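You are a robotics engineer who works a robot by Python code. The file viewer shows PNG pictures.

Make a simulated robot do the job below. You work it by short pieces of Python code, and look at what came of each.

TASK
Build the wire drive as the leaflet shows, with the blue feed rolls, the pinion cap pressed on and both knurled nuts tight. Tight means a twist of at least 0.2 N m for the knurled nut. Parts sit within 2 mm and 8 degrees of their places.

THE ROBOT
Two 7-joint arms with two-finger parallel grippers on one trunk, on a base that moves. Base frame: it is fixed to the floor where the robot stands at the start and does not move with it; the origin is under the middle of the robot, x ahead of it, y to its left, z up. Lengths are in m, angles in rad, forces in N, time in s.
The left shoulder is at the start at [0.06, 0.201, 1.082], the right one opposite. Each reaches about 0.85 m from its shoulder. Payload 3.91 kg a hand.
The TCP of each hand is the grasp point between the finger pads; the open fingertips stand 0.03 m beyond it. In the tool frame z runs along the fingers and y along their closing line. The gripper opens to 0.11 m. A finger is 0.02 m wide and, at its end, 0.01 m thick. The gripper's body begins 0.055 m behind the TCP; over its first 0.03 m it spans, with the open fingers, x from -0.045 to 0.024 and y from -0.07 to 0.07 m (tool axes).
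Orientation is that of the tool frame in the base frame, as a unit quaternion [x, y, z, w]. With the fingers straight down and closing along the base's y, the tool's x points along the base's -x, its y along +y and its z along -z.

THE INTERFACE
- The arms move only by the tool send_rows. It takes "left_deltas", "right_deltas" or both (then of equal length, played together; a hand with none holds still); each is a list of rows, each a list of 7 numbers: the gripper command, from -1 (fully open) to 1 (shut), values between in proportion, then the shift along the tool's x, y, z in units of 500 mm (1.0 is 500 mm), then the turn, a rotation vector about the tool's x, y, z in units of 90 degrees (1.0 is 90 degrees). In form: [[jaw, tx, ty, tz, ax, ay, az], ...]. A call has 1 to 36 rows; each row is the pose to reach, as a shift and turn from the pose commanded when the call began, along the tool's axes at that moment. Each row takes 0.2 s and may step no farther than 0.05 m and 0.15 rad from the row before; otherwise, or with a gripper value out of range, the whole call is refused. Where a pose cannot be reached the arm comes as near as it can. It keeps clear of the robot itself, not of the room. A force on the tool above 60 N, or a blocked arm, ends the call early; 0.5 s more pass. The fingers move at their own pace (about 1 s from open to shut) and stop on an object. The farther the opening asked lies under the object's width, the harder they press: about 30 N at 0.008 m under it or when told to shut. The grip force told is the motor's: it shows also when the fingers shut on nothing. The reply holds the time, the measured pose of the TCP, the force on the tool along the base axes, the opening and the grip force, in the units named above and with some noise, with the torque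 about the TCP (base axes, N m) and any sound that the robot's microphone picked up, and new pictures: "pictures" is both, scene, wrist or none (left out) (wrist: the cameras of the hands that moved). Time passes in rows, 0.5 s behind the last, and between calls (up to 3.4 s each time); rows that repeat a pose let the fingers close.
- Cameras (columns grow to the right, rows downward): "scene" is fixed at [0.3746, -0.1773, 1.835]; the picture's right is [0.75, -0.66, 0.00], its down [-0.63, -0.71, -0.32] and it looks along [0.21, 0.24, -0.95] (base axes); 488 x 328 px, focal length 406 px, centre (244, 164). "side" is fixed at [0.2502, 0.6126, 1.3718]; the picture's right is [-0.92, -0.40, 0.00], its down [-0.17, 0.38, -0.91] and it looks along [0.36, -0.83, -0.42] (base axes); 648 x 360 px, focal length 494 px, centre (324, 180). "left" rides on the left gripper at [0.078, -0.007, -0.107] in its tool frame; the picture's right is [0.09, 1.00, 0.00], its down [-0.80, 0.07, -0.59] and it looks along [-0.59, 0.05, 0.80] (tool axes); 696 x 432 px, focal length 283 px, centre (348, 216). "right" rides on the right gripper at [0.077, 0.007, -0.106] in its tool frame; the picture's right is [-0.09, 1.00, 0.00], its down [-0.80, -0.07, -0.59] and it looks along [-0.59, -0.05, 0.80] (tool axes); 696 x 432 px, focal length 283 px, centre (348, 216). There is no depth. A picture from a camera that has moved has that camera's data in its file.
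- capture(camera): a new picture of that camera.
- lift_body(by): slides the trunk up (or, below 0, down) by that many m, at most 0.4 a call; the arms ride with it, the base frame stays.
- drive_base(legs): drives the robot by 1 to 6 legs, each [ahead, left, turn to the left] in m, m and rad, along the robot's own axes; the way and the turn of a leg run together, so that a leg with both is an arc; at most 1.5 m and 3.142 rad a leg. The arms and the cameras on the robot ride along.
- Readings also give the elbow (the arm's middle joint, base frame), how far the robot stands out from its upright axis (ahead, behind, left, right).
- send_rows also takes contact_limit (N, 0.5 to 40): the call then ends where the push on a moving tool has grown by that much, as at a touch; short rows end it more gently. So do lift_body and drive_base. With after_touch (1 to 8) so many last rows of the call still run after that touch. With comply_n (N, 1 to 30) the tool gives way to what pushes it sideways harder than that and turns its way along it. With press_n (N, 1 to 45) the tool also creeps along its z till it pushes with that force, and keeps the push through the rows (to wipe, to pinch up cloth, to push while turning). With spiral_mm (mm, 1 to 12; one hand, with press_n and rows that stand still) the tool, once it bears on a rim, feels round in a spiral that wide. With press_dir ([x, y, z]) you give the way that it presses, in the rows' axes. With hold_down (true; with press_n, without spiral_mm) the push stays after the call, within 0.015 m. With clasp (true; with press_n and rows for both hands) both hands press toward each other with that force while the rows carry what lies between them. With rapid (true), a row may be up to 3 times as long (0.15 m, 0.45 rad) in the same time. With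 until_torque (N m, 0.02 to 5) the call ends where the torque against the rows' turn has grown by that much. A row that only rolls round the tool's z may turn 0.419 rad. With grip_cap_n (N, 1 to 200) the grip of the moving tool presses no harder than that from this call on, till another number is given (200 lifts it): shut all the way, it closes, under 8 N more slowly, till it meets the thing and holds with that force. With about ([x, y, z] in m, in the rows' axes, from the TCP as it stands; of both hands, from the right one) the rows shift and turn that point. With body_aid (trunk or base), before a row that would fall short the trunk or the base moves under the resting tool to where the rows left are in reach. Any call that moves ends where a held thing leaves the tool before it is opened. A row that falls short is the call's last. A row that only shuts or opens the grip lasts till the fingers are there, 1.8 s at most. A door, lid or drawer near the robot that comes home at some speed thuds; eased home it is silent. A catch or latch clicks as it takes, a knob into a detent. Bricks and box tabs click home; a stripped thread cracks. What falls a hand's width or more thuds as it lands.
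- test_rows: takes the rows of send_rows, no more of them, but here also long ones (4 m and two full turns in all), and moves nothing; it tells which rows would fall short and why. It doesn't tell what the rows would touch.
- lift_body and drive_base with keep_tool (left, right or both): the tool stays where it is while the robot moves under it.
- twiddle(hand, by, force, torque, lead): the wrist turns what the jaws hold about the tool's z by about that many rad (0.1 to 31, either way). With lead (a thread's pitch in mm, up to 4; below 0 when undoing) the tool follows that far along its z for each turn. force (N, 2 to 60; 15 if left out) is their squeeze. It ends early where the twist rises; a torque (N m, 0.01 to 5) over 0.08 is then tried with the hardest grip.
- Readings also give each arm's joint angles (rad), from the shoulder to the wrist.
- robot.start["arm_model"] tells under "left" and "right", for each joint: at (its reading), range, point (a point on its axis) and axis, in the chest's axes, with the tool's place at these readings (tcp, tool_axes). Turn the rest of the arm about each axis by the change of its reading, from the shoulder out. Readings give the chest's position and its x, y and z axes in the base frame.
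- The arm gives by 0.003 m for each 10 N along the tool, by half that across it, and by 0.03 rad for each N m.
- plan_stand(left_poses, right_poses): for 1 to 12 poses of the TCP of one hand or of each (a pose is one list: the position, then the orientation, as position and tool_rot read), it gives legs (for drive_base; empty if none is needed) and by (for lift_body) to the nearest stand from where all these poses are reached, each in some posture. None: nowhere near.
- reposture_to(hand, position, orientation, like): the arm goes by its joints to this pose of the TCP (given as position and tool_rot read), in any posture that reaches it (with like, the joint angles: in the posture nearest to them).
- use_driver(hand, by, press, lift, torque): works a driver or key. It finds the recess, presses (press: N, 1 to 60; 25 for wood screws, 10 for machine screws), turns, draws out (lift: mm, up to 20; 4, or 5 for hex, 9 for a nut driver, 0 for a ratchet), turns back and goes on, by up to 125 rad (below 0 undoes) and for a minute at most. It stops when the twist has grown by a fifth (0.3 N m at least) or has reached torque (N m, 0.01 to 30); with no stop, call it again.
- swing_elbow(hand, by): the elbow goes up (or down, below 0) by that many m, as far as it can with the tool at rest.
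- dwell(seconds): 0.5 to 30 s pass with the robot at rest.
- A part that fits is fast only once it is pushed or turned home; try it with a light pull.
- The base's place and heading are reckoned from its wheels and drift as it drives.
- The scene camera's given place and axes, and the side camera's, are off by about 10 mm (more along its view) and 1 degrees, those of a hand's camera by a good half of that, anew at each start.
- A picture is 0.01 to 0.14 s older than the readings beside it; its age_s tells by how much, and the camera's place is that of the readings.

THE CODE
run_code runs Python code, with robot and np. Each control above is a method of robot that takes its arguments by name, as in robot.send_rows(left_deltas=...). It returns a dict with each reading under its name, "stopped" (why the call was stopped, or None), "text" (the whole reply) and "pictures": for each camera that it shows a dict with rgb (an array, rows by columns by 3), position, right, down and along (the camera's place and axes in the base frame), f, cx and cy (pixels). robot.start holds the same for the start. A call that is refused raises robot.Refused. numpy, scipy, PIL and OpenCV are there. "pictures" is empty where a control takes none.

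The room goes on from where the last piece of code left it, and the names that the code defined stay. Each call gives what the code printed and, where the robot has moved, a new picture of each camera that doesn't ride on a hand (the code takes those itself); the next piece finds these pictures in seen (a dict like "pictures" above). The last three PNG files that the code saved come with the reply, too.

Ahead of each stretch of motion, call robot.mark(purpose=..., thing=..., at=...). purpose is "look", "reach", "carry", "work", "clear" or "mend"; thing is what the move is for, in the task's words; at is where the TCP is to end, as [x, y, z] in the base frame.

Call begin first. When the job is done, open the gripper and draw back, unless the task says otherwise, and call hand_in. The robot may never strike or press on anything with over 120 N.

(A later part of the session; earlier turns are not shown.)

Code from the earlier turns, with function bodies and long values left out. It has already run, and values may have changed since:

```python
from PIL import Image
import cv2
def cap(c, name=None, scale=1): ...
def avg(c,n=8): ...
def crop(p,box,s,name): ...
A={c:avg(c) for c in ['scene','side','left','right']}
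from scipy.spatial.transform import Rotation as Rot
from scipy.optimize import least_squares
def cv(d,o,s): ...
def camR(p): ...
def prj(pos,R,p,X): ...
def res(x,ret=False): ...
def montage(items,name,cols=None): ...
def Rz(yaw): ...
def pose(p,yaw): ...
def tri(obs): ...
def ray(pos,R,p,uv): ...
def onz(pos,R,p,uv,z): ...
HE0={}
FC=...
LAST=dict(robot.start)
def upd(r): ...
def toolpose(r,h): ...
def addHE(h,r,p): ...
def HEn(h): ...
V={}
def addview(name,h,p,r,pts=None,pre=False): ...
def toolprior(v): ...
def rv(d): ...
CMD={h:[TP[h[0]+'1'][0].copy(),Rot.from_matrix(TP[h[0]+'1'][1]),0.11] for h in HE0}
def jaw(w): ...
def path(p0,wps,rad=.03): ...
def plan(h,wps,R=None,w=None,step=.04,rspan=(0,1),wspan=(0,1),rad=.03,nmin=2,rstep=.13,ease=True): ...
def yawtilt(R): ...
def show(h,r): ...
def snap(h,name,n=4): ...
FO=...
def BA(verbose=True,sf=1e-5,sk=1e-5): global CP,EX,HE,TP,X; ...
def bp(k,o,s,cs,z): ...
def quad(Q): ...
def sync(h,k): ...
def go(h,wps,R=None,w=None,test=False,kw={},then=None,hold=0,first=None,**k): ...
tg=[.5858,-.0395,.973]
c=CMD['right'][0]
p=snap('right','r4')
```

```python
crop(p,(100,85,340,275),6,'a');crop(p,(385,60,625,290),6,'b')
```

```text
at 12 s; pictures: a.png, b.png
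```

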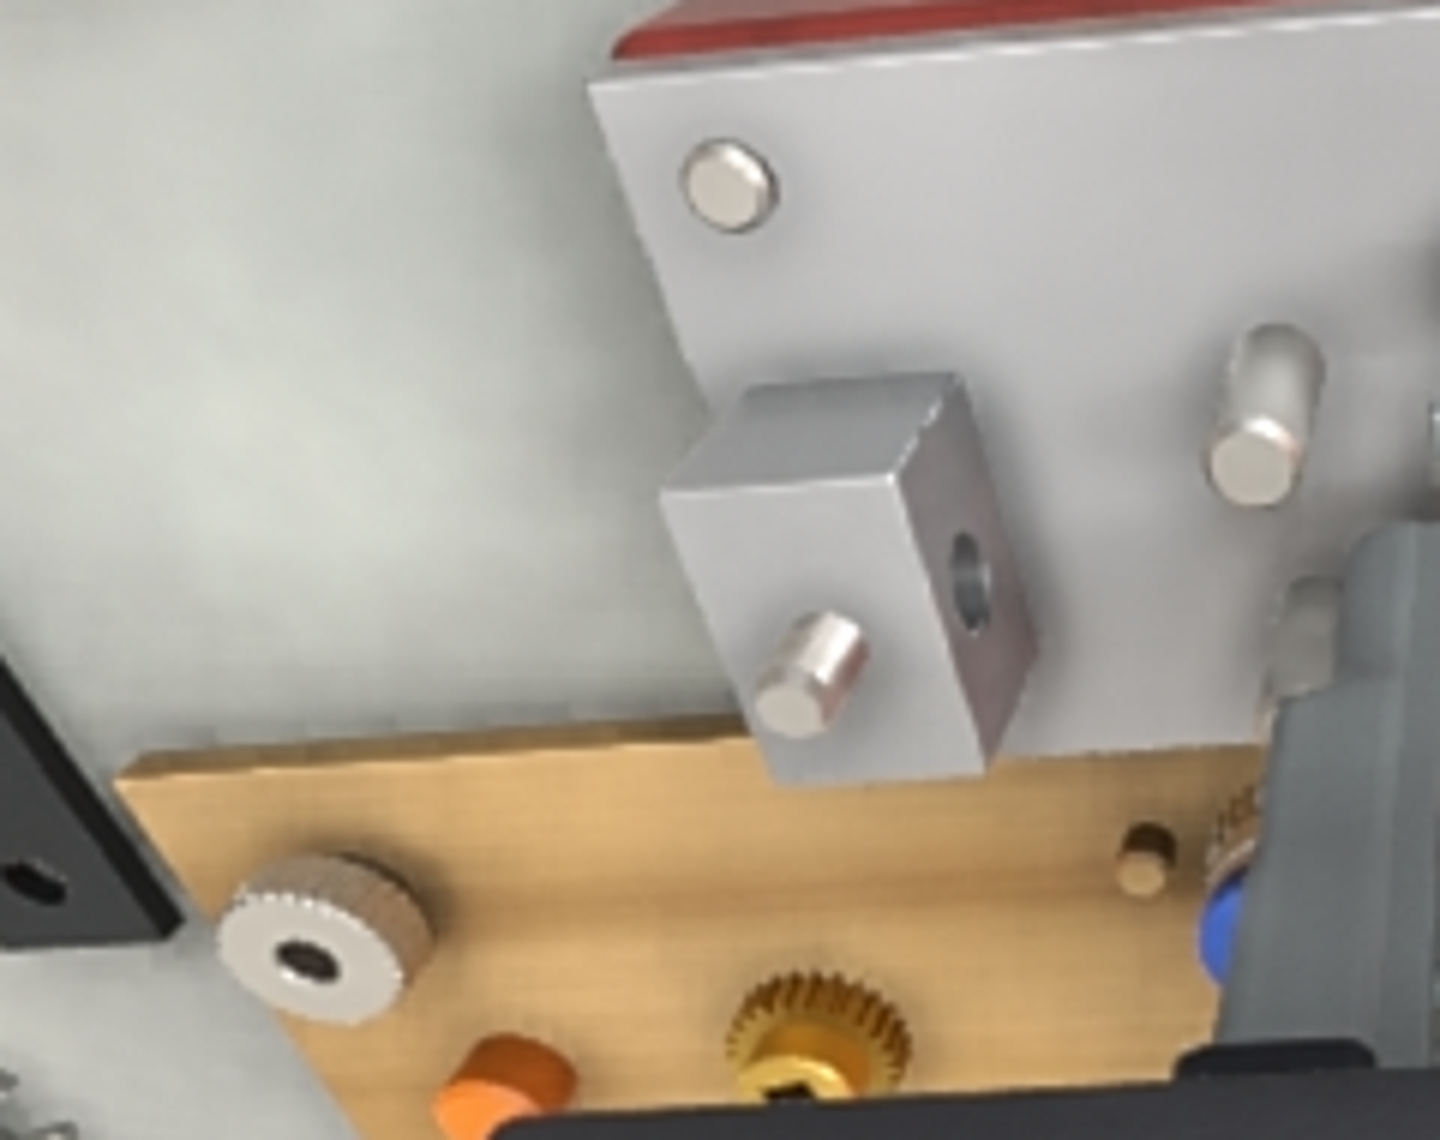

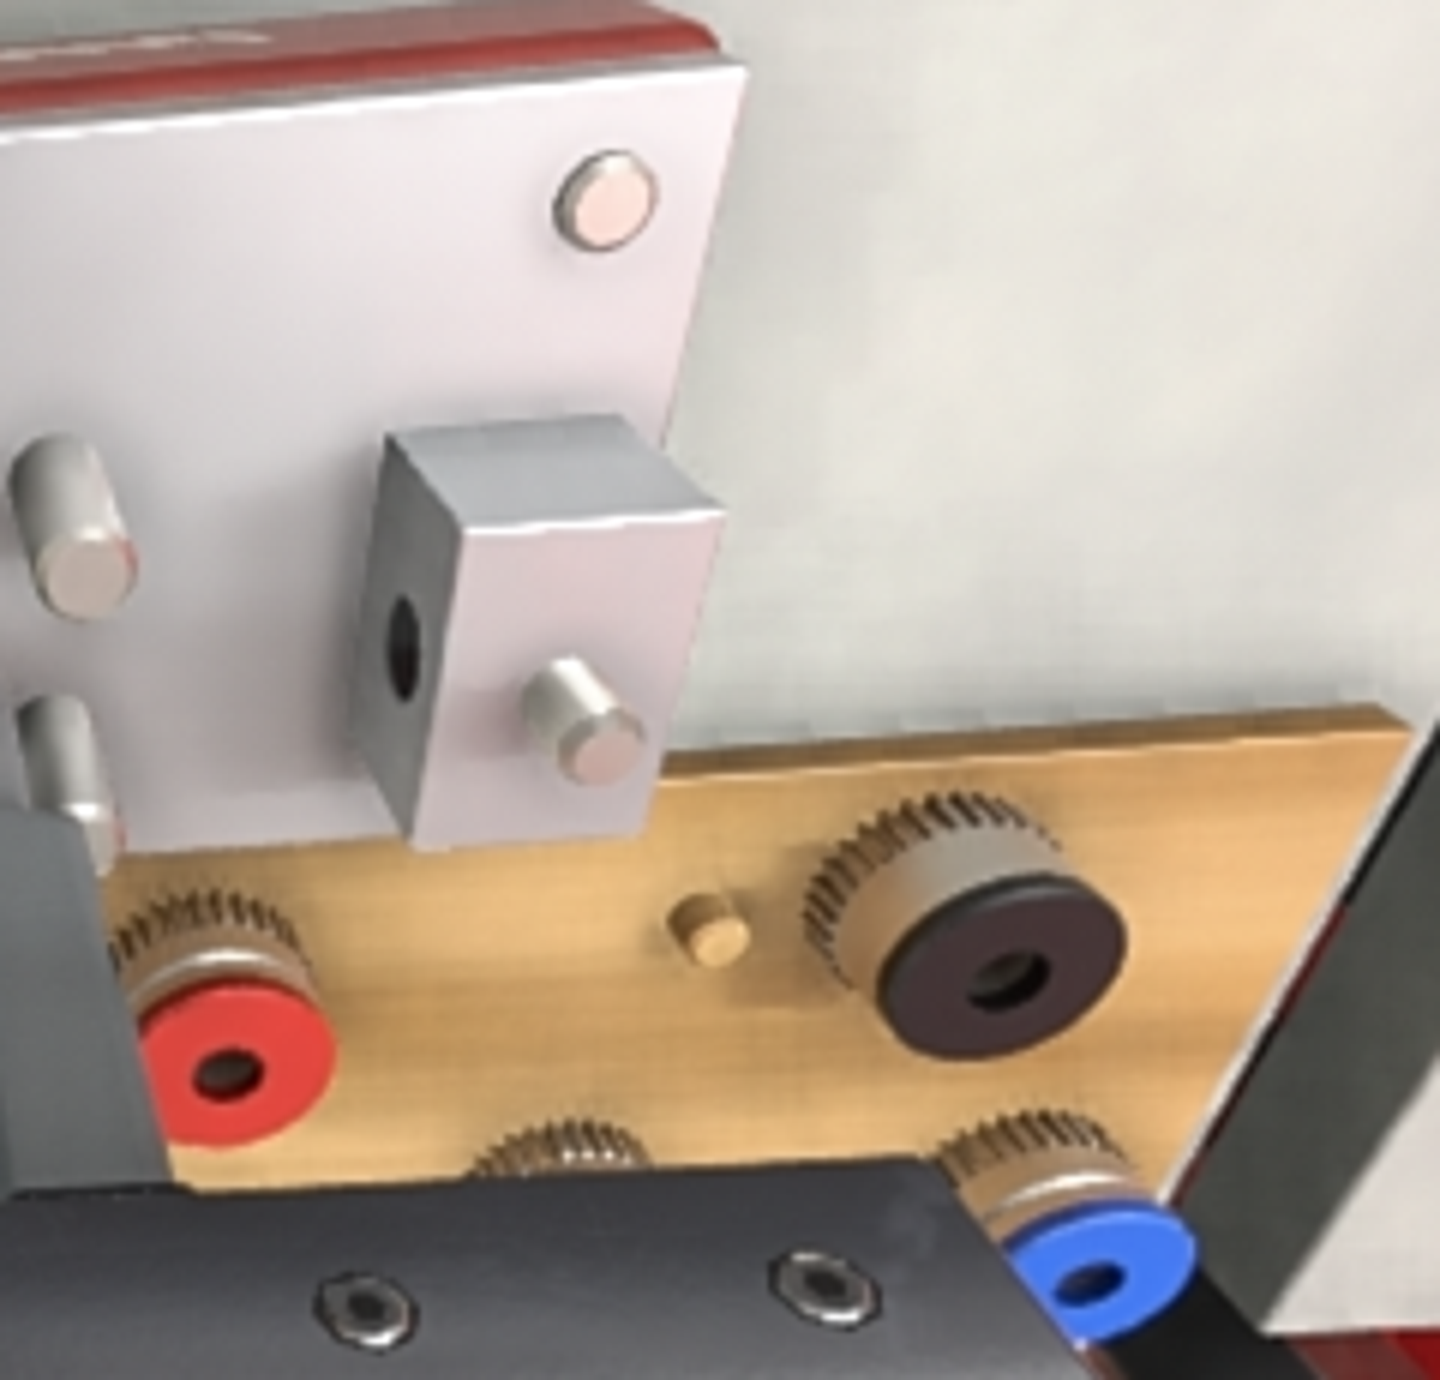

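```python
V['r4']['pts']={**cv(dict(plNR=(588,87),screwR=(724,191),studR=(788,710),bRno=(659,491),bRni=(893,476),bRfi=(985,773),bRfo=(772,786),holeRi=(970,583),trayNR=(117,779),nutB=(307,961),pegC=(1141,875),barF=(35,882),bRniB=(957,372),bRnoB=(748,386)),(100,85),6),
**cv(dict(plNL=(748,66),screwL=(609,207),studL=(602,754),bLni=(462,529),bLno=(727,511),bLfi=(414,850),bLfo=(641,835),holeLi=(404,648),bLniB=(386,433),bLnoB=(622,415),redA=(228,1074),blackA=(1010,980),blueA=(1089,1283),pegA=(718,943),trayNL=(1413,727)),(385,60),6),
**cv(dict(pinNR=(257,569),pinNL=(1077,513),shaft=(653,364)),(280,100),9)}
V['r3']['pts']=cv(dict(pinion=(125,196),blueB=(499,647),redB=(198,704),pegC=(467,464),plFR=(762,293),screwR=(1450,196),studR=(1292,506),pinFR=(1003,751),pinNR=(1266,697),shaft=(1316,799),bRfo=(1028,398),bRno=(1423,293),bRfi=(1012,565),bRni=(1364,484),holeRo=(1146,302),bRnoB=(1233,203),bRfoB=(897,295)),(310,80),4)
V['r2']['pts'].update(cv(dict(bRfo=(395,505),bRno=(868,408),bRfi=(365,743),bRni=(806,666),holeRo=(556,405),bRnoB=(676,299),bRfoB=(260,387)),(460,85),7))
M0=dict(x=.5858,y=-.039,z=.9136,yaw=.033,pinU=.026,pinV=.015,pinH=.025,studU=.072,studH=.037,bi=.061,bo=.083,bV=.018,bH=.025,holeH=.015,plU=.089,plN=-.05,plF=.034,scU=.078,scV=-.039,scH=.002,shV=-.0265,shH=.024,poH=.005)
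MD=dict(M0)
def modelpts(m):
    L={'shaft':(m['shV'],0,m['shH']),'pocket':(0,0,m['poH'])}
    for S,s in (('L',1),('R',-1)):
        L['pinN'+S]=(-m['pinV'],s*m['pinU'],m['pinH']);L['pinF'+S]=(m['pinV'],s*m['pinU'],m['pinH'])
        L['stud'+S]=(0,s*m['studU'],m['studH']);L['screw'+S]=(m['scV'],s*m['scU'],m['scH'])
        L['plN'+S]=(m['plN'],s*m['plU'],0);L['plF'+S]=(m['plF'],s*m['plU'],0)
        for io in 'io':
            L['hole'+S+io]=(0,s*m['b'+io],m['holeH'])
            for nf,t in (('n',-1),('f',1)):
                L['b'+S+nf+io]=(t*m['bV'],s*m['b'+io],m['bH']);L['b'+S+nf+io+'B']=(t*m['bV'],s*m['b'+io],0)
    R=rv([0,0,m['yaw']]);W_=np.array(list(L.values()))@R.T+[m['x'],m['y'],m['z']]
    return dict(zip(L,W_))
def W(v,u,h): return rv([0,0,MD['yaw']])@[v,u,h]+[MD['x'],MD['y'],MD['z']]
def LOC(P_): return (np.asarray(P_)-[MD['x'],MD['y'],MD['z']])@rv([0,0,MD['yaw']])
LEV=[['blueA','blueB','redA','redB','blackA','blackB'],['nutA','nutB'],['trayNL','trayNR','trayFL'],['pegA','pegB','pegC'],['barF','barN'],['wtip','btip']]
def BA(verbose=True,sf=1e-5,sk=1e-5):
    global HE,X,EX,MD,ARM
    vn=[k for k in V if V[k]['pts'] and not V[k].get('skip')];mp=modelpts(M0);mk=list(M0)
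    cnt={}
    for k in vn:
        for n in V[k]['pts']: cnt[n]=cnt.get(n,0)+1
    nm=sorted(n for n in cnt if cnt[n]>1 and n not in mp);nf=len(nm);nm=nm+list(mp); ix={n:i for i,n in enumerate(nm)}
    pri={k:toolprior(V[k]) for k in vn if V[k]['h'] in HE0}; hn={h:HEn(h) for h in HE0}
    ob={k:([ix[n] for n in V[k]['pts'] if n in ix],np.array([V[k]['pts'][n] for n in V[k]['pts'] if n in ix])) for k in vn}
    o=27+6*len(vn);o2=o+3*nf
    def f(x,ret=False):
        r=[];he={};cp={};tp={};ex=x[15:21];rs={}
        m={k:M0[k]+x[o2+i] for i,k in enumerate(mk)};r.append(x[o2:]/.02)
        Xs=np.r_[x[o:o2].reshape(-1,3),np.array(list(modelpts(m).values()))]
        for g in LEV: z=Xs[[ix[n] for n in g],2];r.append((z-z.mean())/.0002)
        r.append(ex/[.001,.0005,sf,sf,sk,sk]);ar=x[21:27];r.append(ar/[.002,.002,.002,.005,.005,.005]);Ra=rv(ar[3:]);ca=np.array([.6,0,.95])
        def pj(pos,R,p,P_,h):
            q=(P_-pos)@R;q=q[:,:2]/q[:,2:]
            if h in HE0:
                j=int(h=='right');q=q*(1+ex[2+j]+ex[4+j]*(q**2).sum(1,keepdims=True))
            return q*p['f']+[p['cx'],p['cy']]
        for i,h in enumerate(('left','right')):
            d=x[6*i:6*i+6];he[h]=(hn[h][0]+d[:3],rv(d[3:])@hn[h][1]);r+=[d[:3]/.006,d[3:]/.008]
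            P_=np.array([[a[0]*(.01+ex[0]),a[1]*a[2]/2,.03+ex[1]] for a in FO[h]])
            rs[h]=pj(*he[h],A[h],P_,h)-[a[3] for a in FO[h]];r.append((rs[h]/[a[4] for a in FO[h]]).ravel())
        od=x[12:15];r.append(od/[.003,.003,.005]);Ro=rv([0,0,od[2]])
        D=x[27:o].reshape(-1,6);RD=rv(D[:,3:])
        for i,k in enumerate(vn):
            v=V[k];d=D[i]
            if k in pri:
                pt,Rt=pri[k];sg=2 if pt[2]>1.1 else 1;pt=pt+d[:3];Rt=RD[i]@Rt;r+=[d[:3]/.0006/sg,d[3:]/.0015/sg]
                if v['pre']: pt=Ro@pt+[od[0],od[1],0];Rt=Ro@Rt
                if v['h']=='left': pt=Ra@(pt-ca)+ca+ar[:3];Rt=Ra@Rt
                tp[k]=(pt,Rt);cp[k]=(pt+Rt@he[v['h']][0],Rt@he[v['h']][1])
            else:
                cp[k]=(v['p']['position']+d[:3],RD[i]@C00[k]);r+=[d[:3]/.01,d[3:]/.015]
            rs[k]=pj(*cp[k],v['p'],Xs[ob[k][0]],v['h'])-ob[k][1];r.append(rs[k].ravel()/(.45 if (v['pre'] or k not in pri) else .25))
        return (he,cp,tp,Xs,rs,m) if ret else np.concatenate(r)
    x0=np.r_[np.zeros(o),np.concatenate([X.get(n,[.6,0,.9]) for n in nm[:nf]]),np.zeros(len(mk))]
    s=least_squares(f,x0,loss='soft_l1',f_scale=2,x_scale=.001)
    HE,cp,tp,Xs,rs,MD=f(s.x,True);X={n:Xs[ix[n]] for n in nm};CP.update(cp);TP.update(tp);EX=s.x[15:21];ARM=s.x[21:27]
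    cov=np.linalg.inv(s.jac.T@s.jac);sd=np.sqrt(np.diag(cov))
    if verbose:
        print('he',s.x[:12].reshape(2,6),'\nsd',sd[:12].reshape(2,6),'od',s.x[12:15],'ex',EX,'arm',ARM,'rms',np.sqrt(np.mean(s.fun**2)))
        for i,k in enumerate(vn): j=np.abs(rs[k]).max(1).argmax();print(k,s.x[27+6*i:33+6*i],nm[ob[k][0][j]],rs[k][j].round(2))
        for h in HE: print(h,rs[h].ravel().round(1))
        print({k:round(float(v),4) for k,v in MD.items()})
C00={k:camR(V[k]['p']) for k in ('scene','side')}
import time;t0=time.time()
BA(sf=.01,sk=.02,verbose=False);print(EX);BA();print(time.time()-t0)
for k in list(X)[:22]: print(k,X[k])
def bt(h,o,s,cs,z): return np.array([onz(*HE[h],A[h],(o[0]+u/s,o[1]+v/s),z) for u,v in cs])
zt=TP['r3'][0][2]-X['green'][2];zb=TP['r3'][0][2]-X['trayNR'][2];print(zt,zb)
print('top',bt('right',(280,100),9,[(567,765),(786,751),(792,963),(588,977)],zt));print('bot',bt('right',(280,100),9,[(568,585),(778,571)],zb))
print('pocket',LOC(bp('r4',(280,100),9,[(560,515),(778,503)],X['pocket'][2])))
pt,Rt=TP['r4'];print('tool',LOC(pt),yawtilt(Rt),'pocket in tool',Rt.T@(X['pocket']-pt))
```

```text
[-0.0007  0.      0.0067  0.0018  0.0012 -0.0005]
he [[-0.0013 -0.0012  0.0013  0.0015 -0.0004 -0.0027]
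 [ 0.0085 -0.0042 -0.0088  0.0068  0.0018 -0.0076]] 
sd [[0.0006 0.0008 0.0007 0.0039 0.0042 0.0027]
 [0.0003 0.0003 0.0006 0.0012 0.0017 0.0022]] od [ 0.0011  0.0005 -0.001 ] ex [-0.0007  0.      0.      0.     -0.     -0.    ] arm [-0.0001 -0.0012  0.      0.0023  0.0011  0.0003] rms 0.8831195438775967
scene [ 0.0103  0.0028 -0.0139 -0.0123  0.0039  0.0168] screwL [-0.67 -0.61]
side [-0.0061  0.0042  0.0062 -0.0035  0.0088 -0.0051] pinNL [-0.13  0.87]
l0 [ 0.0004 -0.0001  0.0007 -0.0016  0.0019  0.0002] studR [-1.28  0.91]
l1 [-0.0005 -0.0003 -0.0006  0.0017 -0.0021 -0.0002] plNR [-0.57  0.02]
r0 [-0.0003  0.0001  0.0001  0.0005  0.003  -0.0001] studR [0.29 0.67]
r1 [ 0.0003  0.0024 -0.0014  0.0005 -0.0007 -0.0006] studL [ 0.88 -0.09]
r2 [ 0.0002 -0.0006  0.0002  0.0006  0.0002 -0.0011] plFR [0.39 0.82]
r3 [ 0.0002  0.     -0.0002 -0.0001 -0.0003  0.0021] bRnoB [-1.19 -0.53]
r4 [-0.0004  0.0001  0.0003 -0.0001  0.0002 -0.0004] bLnoB [-1.08 -0.28]
left [-0.   0.   0.   0.4  0.1  0.1 -0.1 -0.8]
right [-0.3  0.2 -0.1  0.3  0.4  0.1 -0.4  0.   0.5 -0.   1.2 -0.7 -1.  -0.1 -0.   0.6]
{'x': 0.5858, 'y': -0.039, 'z': 0.9144, 'yaw': 0.0316, 'pinU': 0.0258, 'pinV': 0.0151, 'pinH': 0.0248, 'studU': 0.0715, 'studH': 0.0377, 'bi': 0.0599, 'bo': 0.0831, 'bV': 0.0175, 'bH': 0.0255, 'holeH': 0.0148, 'plU': 0.0886, 'plN': -0.0489, 'plF': 0.0333, 'scU': 0.0773, 'scV': -0.0387, 'scH': 0.0025, 'shV': -0.0264, 'shH': 0.0238, 'poH': 0.0049}
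4.8185765743255615
barF [ 0.6582 -0.2736  0.8849]
barN [ 0.5155 -0.2779  0.885 ]
blackA [0.6469 0.116  0.9095]
blackB [0.7057 0.0769 0.9095]
blueA [0.7073 0.1502 0.9096]
blueB [ 0.6597 -0.0735  0.9095]
btip [ 0.5049 -0.1588  0.8962]
cap [ 0.7007 -0.2113  0.8983]
green [ 0.6968 -0.1225  0.9116]
nutA [ 0.7075 -0.024   0.9025]
nutB [ 0.6611 -0.2215  0.9025]
pegA [0.6512 0.0862 0.8937]
pegB [0.7097 0.0262 0.8937]
pegC [ 0.6576 -0.0986  0.8938]
pinion [ 0.6937 -0.1583  0.9032]
redA [0.6587 0.0149 0.9096]
redB [ 0.7086 -0.0758  0.9095]
tab [0.4685 0.1804 0.8787]
trayFL [0.7313 0.1768 0.8858]
trayNL [0.625  0.174  0.8858]
trayNR [ 0.6388 -0.2492  0.8858]
wtip [0.4971 0.0748 0.8963]
0.018101159250704435 0.043896881307586955
top [[ 0.008  -0.0065  0.0181]
 [ 0.0079  0.0066  0.0181]
 [-0.0075  0.0064  0.0181]
 [-0.0076 -0.0066  0.0181]]
bot [[ 0.0072 -0.0071  0.0439]
 [ 0.0071  0.0073  0.0439]]
pocket [[-0.0082 -0.0076  0.0049]
 [-0.0079  0.0079  0.0049]]
tool [-0.0001 -0.      0.0578] [1.71 0.19 0.14] pocket in tool [ 0.0001 -0.0001  0.0529]
at 12 s; pictures: none, as the robot has not moved
```

```python
sync('right','r4')
tg=W(0,0,.0425)
robot.mark(purpose='carry',thing='green middle guide',at=list(map(float,tg)))
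r=go('right',[tg],step=.0025,kw=dict(contact_limit=5))
p=snap('right','r5');crop(p,(280,100,430,230),7,'b')
print(LOC(TP['r5'][0]),yawtilt(TP['r5'][1]))
```

```text
t 14.0 stop None pos [0.5859, -0.0391, 0.9579] cmd [ 0.5858 -0.039   0.9569] yaw/tilt [1.72 0.23 0.12] F [-0.5, 0.1, -0.1] T [-0.02, 0.03, 0.01] w 0.0131 gf 22.2
   >> right joints allow a turn about the tool's z of: [3.316, -4.189]
[0.0001 0.0004 0.0435] [1.75 0.16 0.08]
at 14 s; pictures: scene, side, b.png
```

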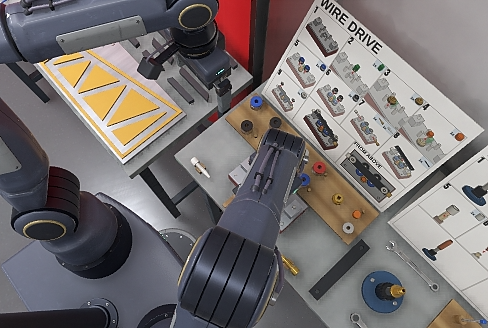

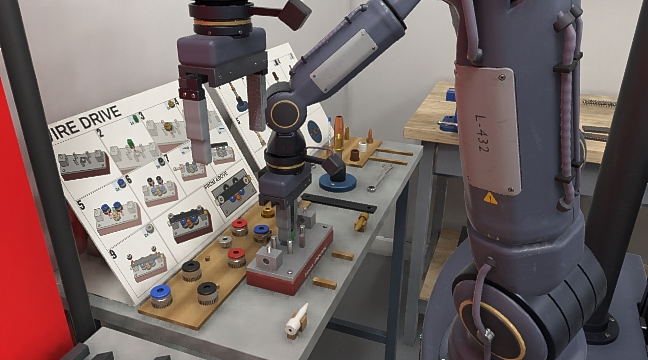

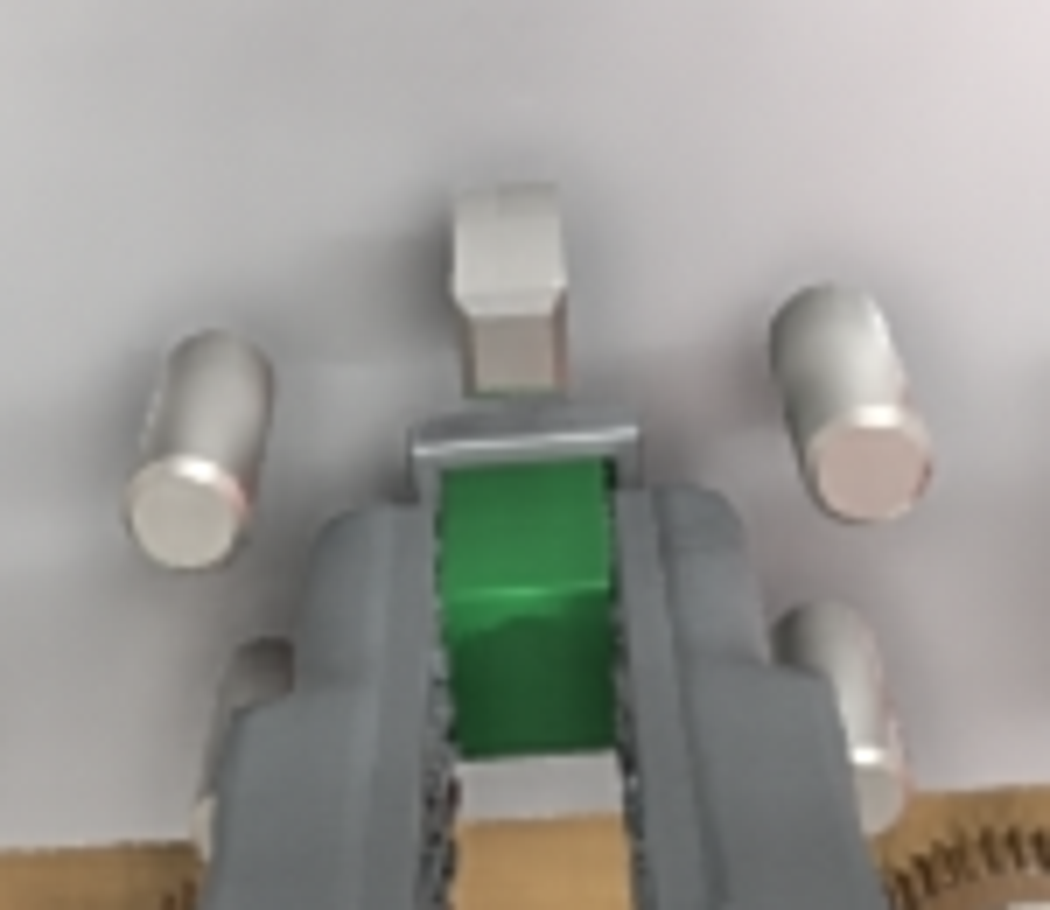

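```python
from scipy.ndimage import map_coordinates
def base_edges():
    E=[]
    def seg(a,b,n,t0=.12,t1=.88):
        for t in np.linspace(t0,t1,n): E.append((X[a]+(X[b]-X[a])*t,(X[b]-X[a])/np.linalg.norm(X[b]-X[a])))
    seg('plNL','plNR',30,.02,.98)
    for S in 'LR':
        seg('plN'+S,'plF'+S,14,.03,.97)
        for a,b in (('ni','no'),('no','fo'),('fo','fi'),('fi','ni')): seg('b'+S+a,'b'+S+b,8)
    seg('plFL','plFR',24,.02,.98)
    return np.array([e[0] for e in E]),np.array([e[1] for e in E])
def inbox(o,P_,lo,hi,eps=.002):
    d=P_-o;L=np.linalg.norm(d,axis=1);d=d/L[:,None]+1e-12
    t1=(np.array(lo)-o)/d;t2=(np.array(hi)-o)/d
    a=np.minimum(t1,t2).max(1);b=np.maximum(t1,t2).min(1)
    return (a<b)&(a<L-eps)&(b>0)
EXTRA=[]
def visible(k,pt,Rt,P_):
    v=V[k];h=v['h'];c=pt+Rt@HE[h][0];Rc=Rt@HE[h][1];uv=prj(c,Rc,v['p'],P_);m=MD
    ok=(uv[:,0]>5)&(uv[:,0]<690)&(uv[:,1]>5)&(uv[:,1]<248)&(((P_-c)@Rc)[:,2]>.02)
    w=v['r'][h+'_width']/2;Pt=(P_-pt)@Rt
    for s in (1,-1):
        for th,zt in ((.012,.032),(.018,.005)):
            ys=sorted([s*(w-.002),s*(w+th)]);ok&=~inbox(HE[h][0],Pt,[-.012,ys[0],-.06],[.012,ys[1],zt])
        us=sorted([s*m['bi'],s*m['bo']]);ok&=~inbox(LOC(c),LOC(P_),[-m['bV'],us[0],0],[m['bV'],us[1],m['bH']])
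        ok&=~inbox(LOC(c),LOC(P_),[-.005,s*m['studU']-.005,0],[.005,s*m['studU']+.005,m['studH']])
    ok&=~inbox(LOC(c),LOC(P_),[-.02,-.031,0],[.02,.031,.025])
    for lo,hi in EXTRA: ok&=~inbox(LOC(c),LOC(P_),lo,hi)
    return ok
def findedge(img,uv,n,rng,minc=6):
    t=np.arange(-rng-1,rng+1.01,.25);S=uv[:,None,:]+t[None,:,None]*n[:,None,:];tg=np.stack([-n[:,1],n[:,0]],1)
    pr=0
    for o in (-1,0,1):
        Q=S+o*tg[:,None,:];pr=pr+np.stack([map_coordinates(img[...,c].astype(float),[Q[...,1]-.5,Q[...,0]-.5],order=1,mode='nearest') for c in range(img.shape[2])],-1)/3
    g=np.linalg.norm(pr[:,6:]-pr[:,:-6],axis=2);tt=t[3:-3];j=np.clip(g.argmax(1),1,len(tt)-2);i=np.arange(len(j))
    a,b,c=g[i,j-1],g[i,j],g[i,j+1];d=tt[j]+.25*np.clip(.5*(a-c)/(a-2*b+c-1e-9),-1,1)
    return uv+d[:,None]*n,(b>minc)&(np.abs(d)<rng)
def loc(k,draw=None,sp=.0015,sr=.004):
    v=V[k];h=v['h'];p=v['p'];pt0,Rt0=toolprior(v)
    if h=='left': ca=np.array([.6,0,.95]);pt0=rv(ARM[3:])@(pt0-ca)+ca+ARM[:3];Rt0=rv(ARM[3:])@Rt0
    P_,T=base_edges();ok=visible(k,pt0,Rt0,P_);P_,T=P_[ok],T[ok];x=np.zeros(6)
    def cam(x): pt=pt0+x[:3];Rt=rv(x[3:])@Rt0;return pt+Rt@HE[h][0],Rt@HE[h][1]
    for rng in (3.5,2,1.5,1.5):
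        uv=prj(*cam(x),p,P_);d=prj(*cam(x),p,P_+T*.001)-uv;d/=np.linalg.norm(d,axis=1)[:,None];n=np.stack([-d[:,1],d[:,0]],1)
        e,g=findedge(p['rgb'],uv,n,rng)
        f=lambda x:np.r_[((prj(*cam(x),p,P_[g])-e[g])*n[g]).sum(1)/.5,x[:3]/sp,x[3:]/sr]
        s=least_squares(f,x,loss='cauchy',f_scale=1.2,x_scale=.001);x=s.x
    TP[k]=(pt0+x[:3],rv(x[3:])@Rt0);CP[k]=cam(x)
    print(k,'n',g.sum(),'med',np.median(np.abs(s.fun[:-6]*.5)).round(2),'dx',x,'LOC',LOC(TP[k][0]),yawtilt(TP[k][1]),'tip45',LOC(TP[k][0]+TP[k][1]@[0,0,.045]))
    if draw:
        im=cv2.resize(p['rgb'][:280],None,fx=2,fy=2,interpolation=cv2.INTER_CUBIC)
        for q in e[g]: cv2.circle(im,(int(q[0]*2),int(q[1]*2)),1,(255,0,255),-1)
        Image.fromarray(im).save(draw+'.png')
print(LOC(TP['r4'][0]+TP['r4'][1]@[0,0,.045]));loc('r4');loc('r5')
tg=CMD['right'][0]-[0,0,.002]
robot.mark(purpose='carry',thing='green middle guide',at=list(map(float,tg)))
r=go('right',[tg],step=.0008,hold=2,kw=dict(contact_limit=4))
p=snap('right','r6');loc('r6','a')
```

```text
[0.0001 0.0001 0.0128]
r4 n 110 med 0.27 dx [ 0.      0.0002  0.0001  0.001   0.0016 -0.0011] LOC [ 0.0003 -0.0001  0.0577] [1.67 0.12 0.21] tip45 [0.0004 0.0001 0.0127]
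r5 n 106 med 0.32 dx [ 0.0006 -0.0009  0.      0.0022  0.0014 -0.001 ] LOC [ 0.0007 -0.0005  0.0436] [1.69 0.08 0.21] tip45 [ 0.0007 -0.0004 -0.0014]
t 15.4 stop stopped in row 5 (right hand): the force on the tool changed by as much as was asked; the commanded pose now lies on the row's line, as far along as the tool got pos [0.5865, -0.0391, 0.9565] cmd [ 0.5865 -0.0391  0.9565] yaw/tilt [1.72 0.23 0.12] F [-0.1, 0.5, -0.3] T [0.03, 0.03, -0.03] w 0.0131 gf 22.7
   >> right joints allow a turn about the tool's z of: [3.316, -4.189]
   >> stopped in row 5 (right hand): the force on the tool changed by as much as was asked; the commanded pose now lies on the row's line, as far along as the tool got
r6 n 106 med 0.31 dx [ 0.0004  0.0001  0.0003  0.0017  0.002  -0.0014] LOC [ 0.0007 -0.0005  0.0426] [1.66 0.06 0.18] tip45 [ 0.0007 -0.0004 -0.0024]
at 15 s; pictures: scene, side, a.png
```

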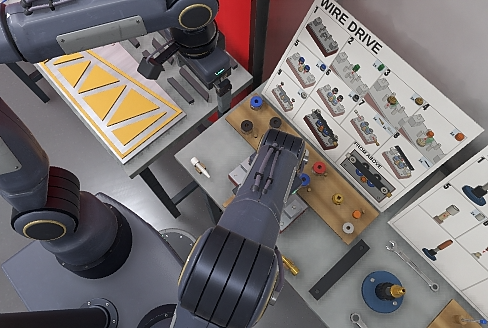

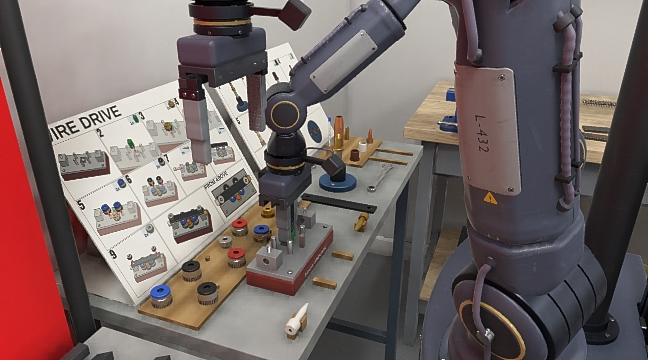

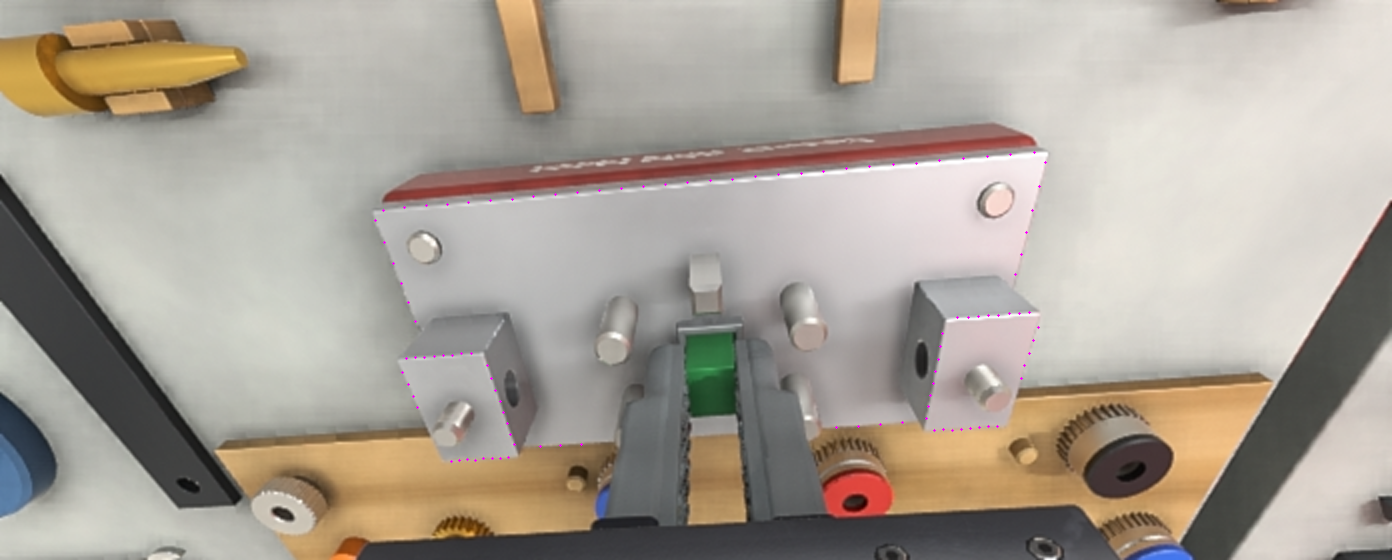

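```python
quad(bp('r3',(310,80),4,[(79,190),(134,150),(170,205),(114,243)],X['pinion'][2]))
def circ(c,r,z,n=60): t=np.linspace(0,2*np.pi,n);return np.stack([c[0]+r*np.cos(t),c[1]+r*np.sin(t),0*t+z],1)
def ov(k,curves,s=10,pad=8,cp=None,box=None):
    p=V[k]['p'];uv=[prj(*(cp or CP[k]),p,np.array(c)) for c in curves];a=np.concatenate(uv)
    b=box or (int(a[:,0].min()-pad),int(a[:,1].min()-pad),int(a[:,0].max()+pad),int(a[:,1].max()+pad))
    im=Image.fromarray(p['rgb']).crop(b);im=np.array(im.resize((im.width*s,im.height*s),Image.BICUBIC))
    cols=[(255,0,255),(0,255,255),(0,255,0),(255,255,255),(255,0,0),(255,255,0)]
    for i,u in enumerate(uv):
        for q in (u-b[:2])*s: cv2.circle(im,(int(q[0]),int(q[1])),1,cols[i%6],-1)
    return Image.fromarray(im)
def row(ims,name):
    M=Image.new('RGB',(sum(i.width for i in ims),max(i.height for i in ims)));x=0
    for i in ims: M.paste(i,(x,0));x+=i.width
    M.save(name+'.png')
ZT=.8866
c=X['pinion'];cs=[circ(c,.009,c[2]),circ(c,.0127,ZT+.008),circ(c,.0127,ZT)]
row([ov('r3',cs,9),ov('r4',cs,10),ov('side',cs,16,4)],'a')
c=X['cap'];cs=[circ(c,.008,c[2]),circ(c,.009,c[2]-.001),circ(c,.009,ZT)]
row([ov('r3',cs,9),ov('r4',cs,10),ov('side',cs,16,4)],'b')
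c=X['blueB'];cs=[circ(c,.0143,c[2]),circ(c,.0047,c[2]),circ(c,.0158,ZT+.008),circ(c,.0158,ZT)]
c=X['blackA'];cs2=[circ(c,.0143,c[2]),circ(c,.0047,c[2]),circ(c,.0158,ZT+.008),circ(c,.0158,ZT)]
row([ov('r3',cs,9),ov('r4',cs2,9)],'c')
print('shaft',LOC(bp('r5',(280,100),7,[(452,297),(568,289),(469,396),(570,392)],X['shaft'][2]-.001)))
print('pin',LOC(bp('r5',(280,100),7,[(124,512),(249,508),(806,468),(932,462)],X['pinNL'][2]-.001)))
```

```text
centre [ 0.6939 -0.1581  0.9032] len [0.0086 0.0082 0.0088 0.0081] ang [-162.2  105.2   17.1  -76.3]
shaft [[-0.0301 -0.0041  0.0228]
 [-0.03    0.0042  0.0228]
 [-0.0224 -0.0035  0.0228]
 [-0.0221  0.0039  0.0228]]
pin [[-0.0155 -0.0304  0.0238]
 [-0.0151 -0.0209  0.0238]
 [-0.015   0.0212  0.0238]
 [-0.0148  0.0305  0.0238]]
at 15 s; pictures: a.png, b.png, c.png
```

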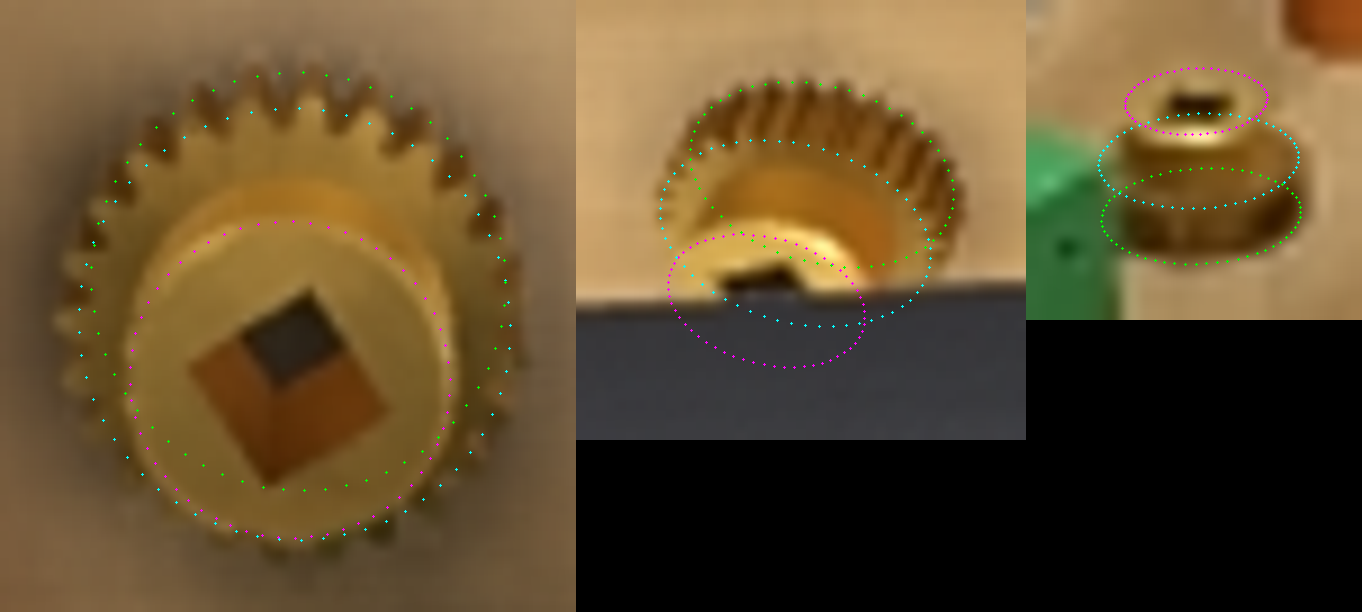

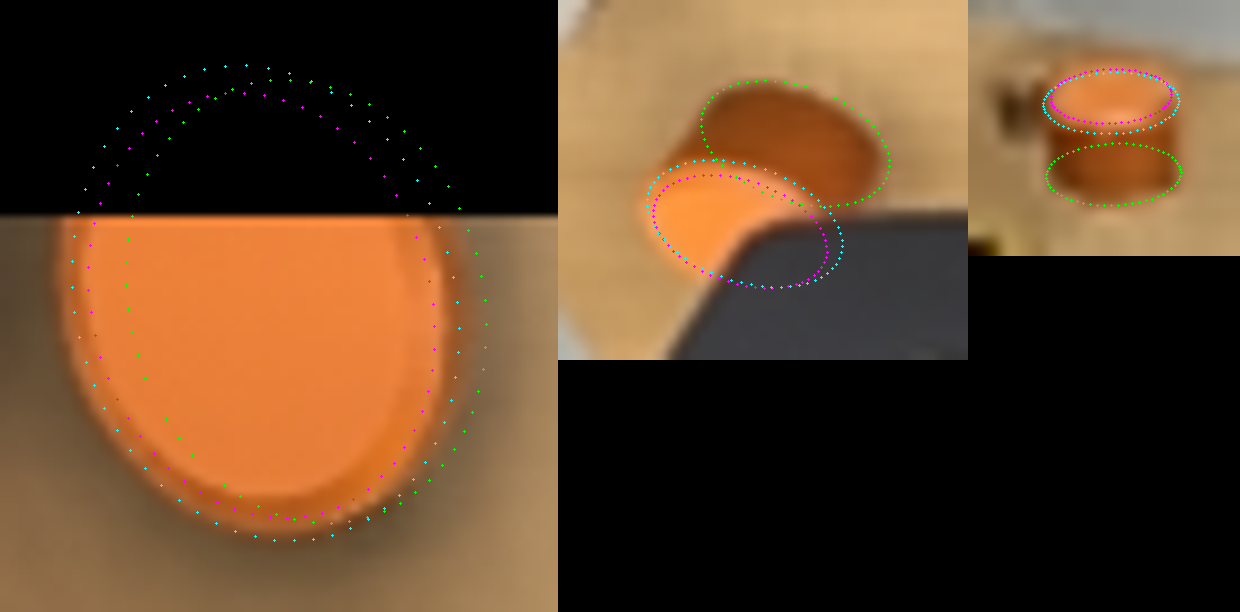

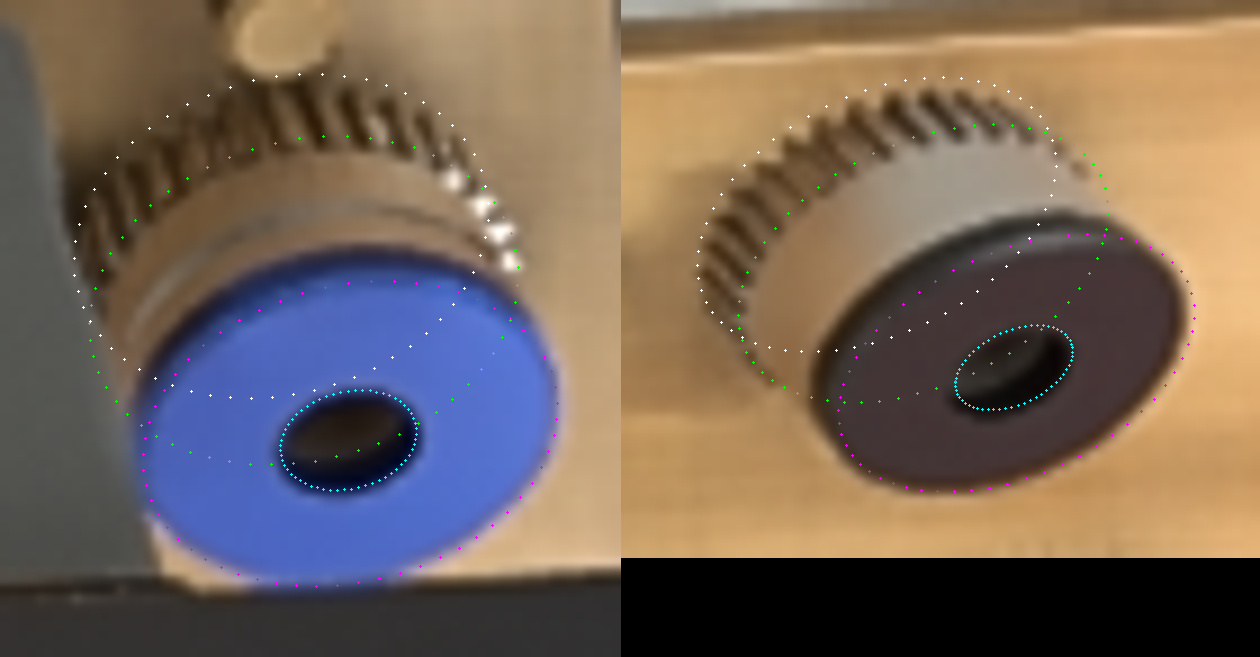

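```python
def fitcurve(ks,fn,x0,sig,rngs=(3,2,1.5,1.5),cps=None,img=None,minc=6):
    x0=np.array(x0,float);x=x0.copy()
    for rng in rngs:
        D=[]
        for k in ks:
            cp=cps or CP[k];p=V[k]['p'];P_,T=fn(x);uv=prj(*cp,p,P_);d=prj(*cp,p,P_+T*.0005)-uv;d/=np.linalg.norm(d,axis=1)[:,None];n=np.stack([-d[:,1],d[:,0]],1)
            e,g=findedge(img(p['rgb'].astype(float)) if img else p['rgb'],uv,n,rng,minc);g&=(uv[:,1]>3)&(uv[:,0]>3)&(uv[:,0]<693);D.append((cp,p,e,n,g))
        f=lambda x:np.concatenate([((prj(*cp,p,fn(x)[0])-e)*n).sum(1)[g]/.4 for cp,p,e,n,g in D]+[(x-x0)/sig])
        s=least_squares(f,x,loss='cauchy',f_scale=1.2,x_scale=sig);x=s.x
    print('fit',ks,x,'n',sum(d[4].sum() for d in D),'med',np.median(np.abs(s.fun[:-len(x)]*.4)).round(2));return x
def sq(z):
    def fn(x):
        P_=[];T=[]
        for k in range(4):
            a=x[2]+k*np.pi/2;n=np.array([np.cos(a),np.sin(a),0]);t=np.array([-n[1],n[0],0])
            for s in np.linspace(-.7,.7,9): P_.append(np.array([x[0],x[1],z])+x[3]*(n+s*t));T.append(t)
        return np.array(P_),np.array(T)
    return fn
def ring(z,a0=0,a1=360,n=48):
    t=np.radians(np.linspace(a0,a1,n))
    return lambda x:(np.stack([x[0]+x[2]*np.cos(t),x[1]+x[2]*np.sin(t),0*t+z],1),np.stack([-np.sin(t),np.cos(t),0*t],1))
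c=X['pinion']
for k in ('r2','r3'):
    x=fitcurve([k],sq(c[2]),[c[0],c[1],np.radians(15),.0042],[.002,.002,.2,.001]);print(np.degrees(x[2]))
c=X['cap']
for k in ('r2','r3'): fitcurve([k],ring(c[2]-.001),[c[0],c[1],.009],[.002,.002,.001])
```

```text
fit ['r2'] [ 0.6938 -0.1582  0.2546  0.0041] n 36 med 0.07
14.588168757339448
fit ['r3'] [ 0.6939 -0.158   0.2456  0.0042] n 36 med 0.06
14.070605161742677
fit ['r2'] [ 0.7007 -0.2122  0.0091] n 25 med 0.15
fit ['r3'] [ 0.7012 -0.2117  0.009 ] n 29 med 0.09
at 15 s; pictures: none, as the robot has not moved
```

```python
L_=lambda a:[round(float(v),4) for v in a]
def tcp_for(P_,yaw,off): return np.asarray(P_,float)-Rz(yaw).apply(off)
sync('right','r6');c=CMD['right'][0]
tg=tcp_for([.6939,-.1581,.9258],14.3,[-.005,0,0])
robot.mark(purpose='reach',thing='pinion',at=L_(tg))
r=go('right',[[c[0],c[1],1.008],[tg[0],tg[1],1.0],tg],14.3,.032,first=.019,step=.028,rspan=(.2,.75),wspan=(.2,.6),hold=1)
p=snap('right','r7');crop(p,(0,0,696,280),2,'a')
print(TP['r7'][0],yawtilt(TP['r7'][1]))
def inhand(k,fn,x0,sig,**kw): return fitcurve([k],fn,x0,sig,cps=HE[V[k]['h']],**kw)
zt=TP['r7'][0][2]-X['pinion'][2]
x=inhand('r7',sq(zt),[-.005,0,0,.0042],[.002,.002,.1,.0003]);print(np.degrees(x[2]),zt)
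row([ov('r7',[sq(zt)(x)[0],circ(x,.0095,zt)],8,25,cp=HE['right'])],'b')
```

```text
t 19.0 stop None pos [0.6885, -0.1598, 0.9249] cmd [ 0.6891 -0.1593  0.9258] yaw/tilt [14.02 -0.09 -0.24] F [-1.3, 0.1, 0.4] T [0.01, 0.03, -0.02] w 0.0333 gf 0.0
   >> right joints allow a turn about the tool's z of: [3.84, -3.491]
[ 0.6882 -0.1602  0.9255] [14.11 -0.03 -0.24]
fit ['r7'] [-0.0052  0.     -0.0023  0.004 ] n 36 med 0.07
-0.12918981679861763 0.022311745069367728
at 19 s; pictures: scene, side, a.png, b.png
```

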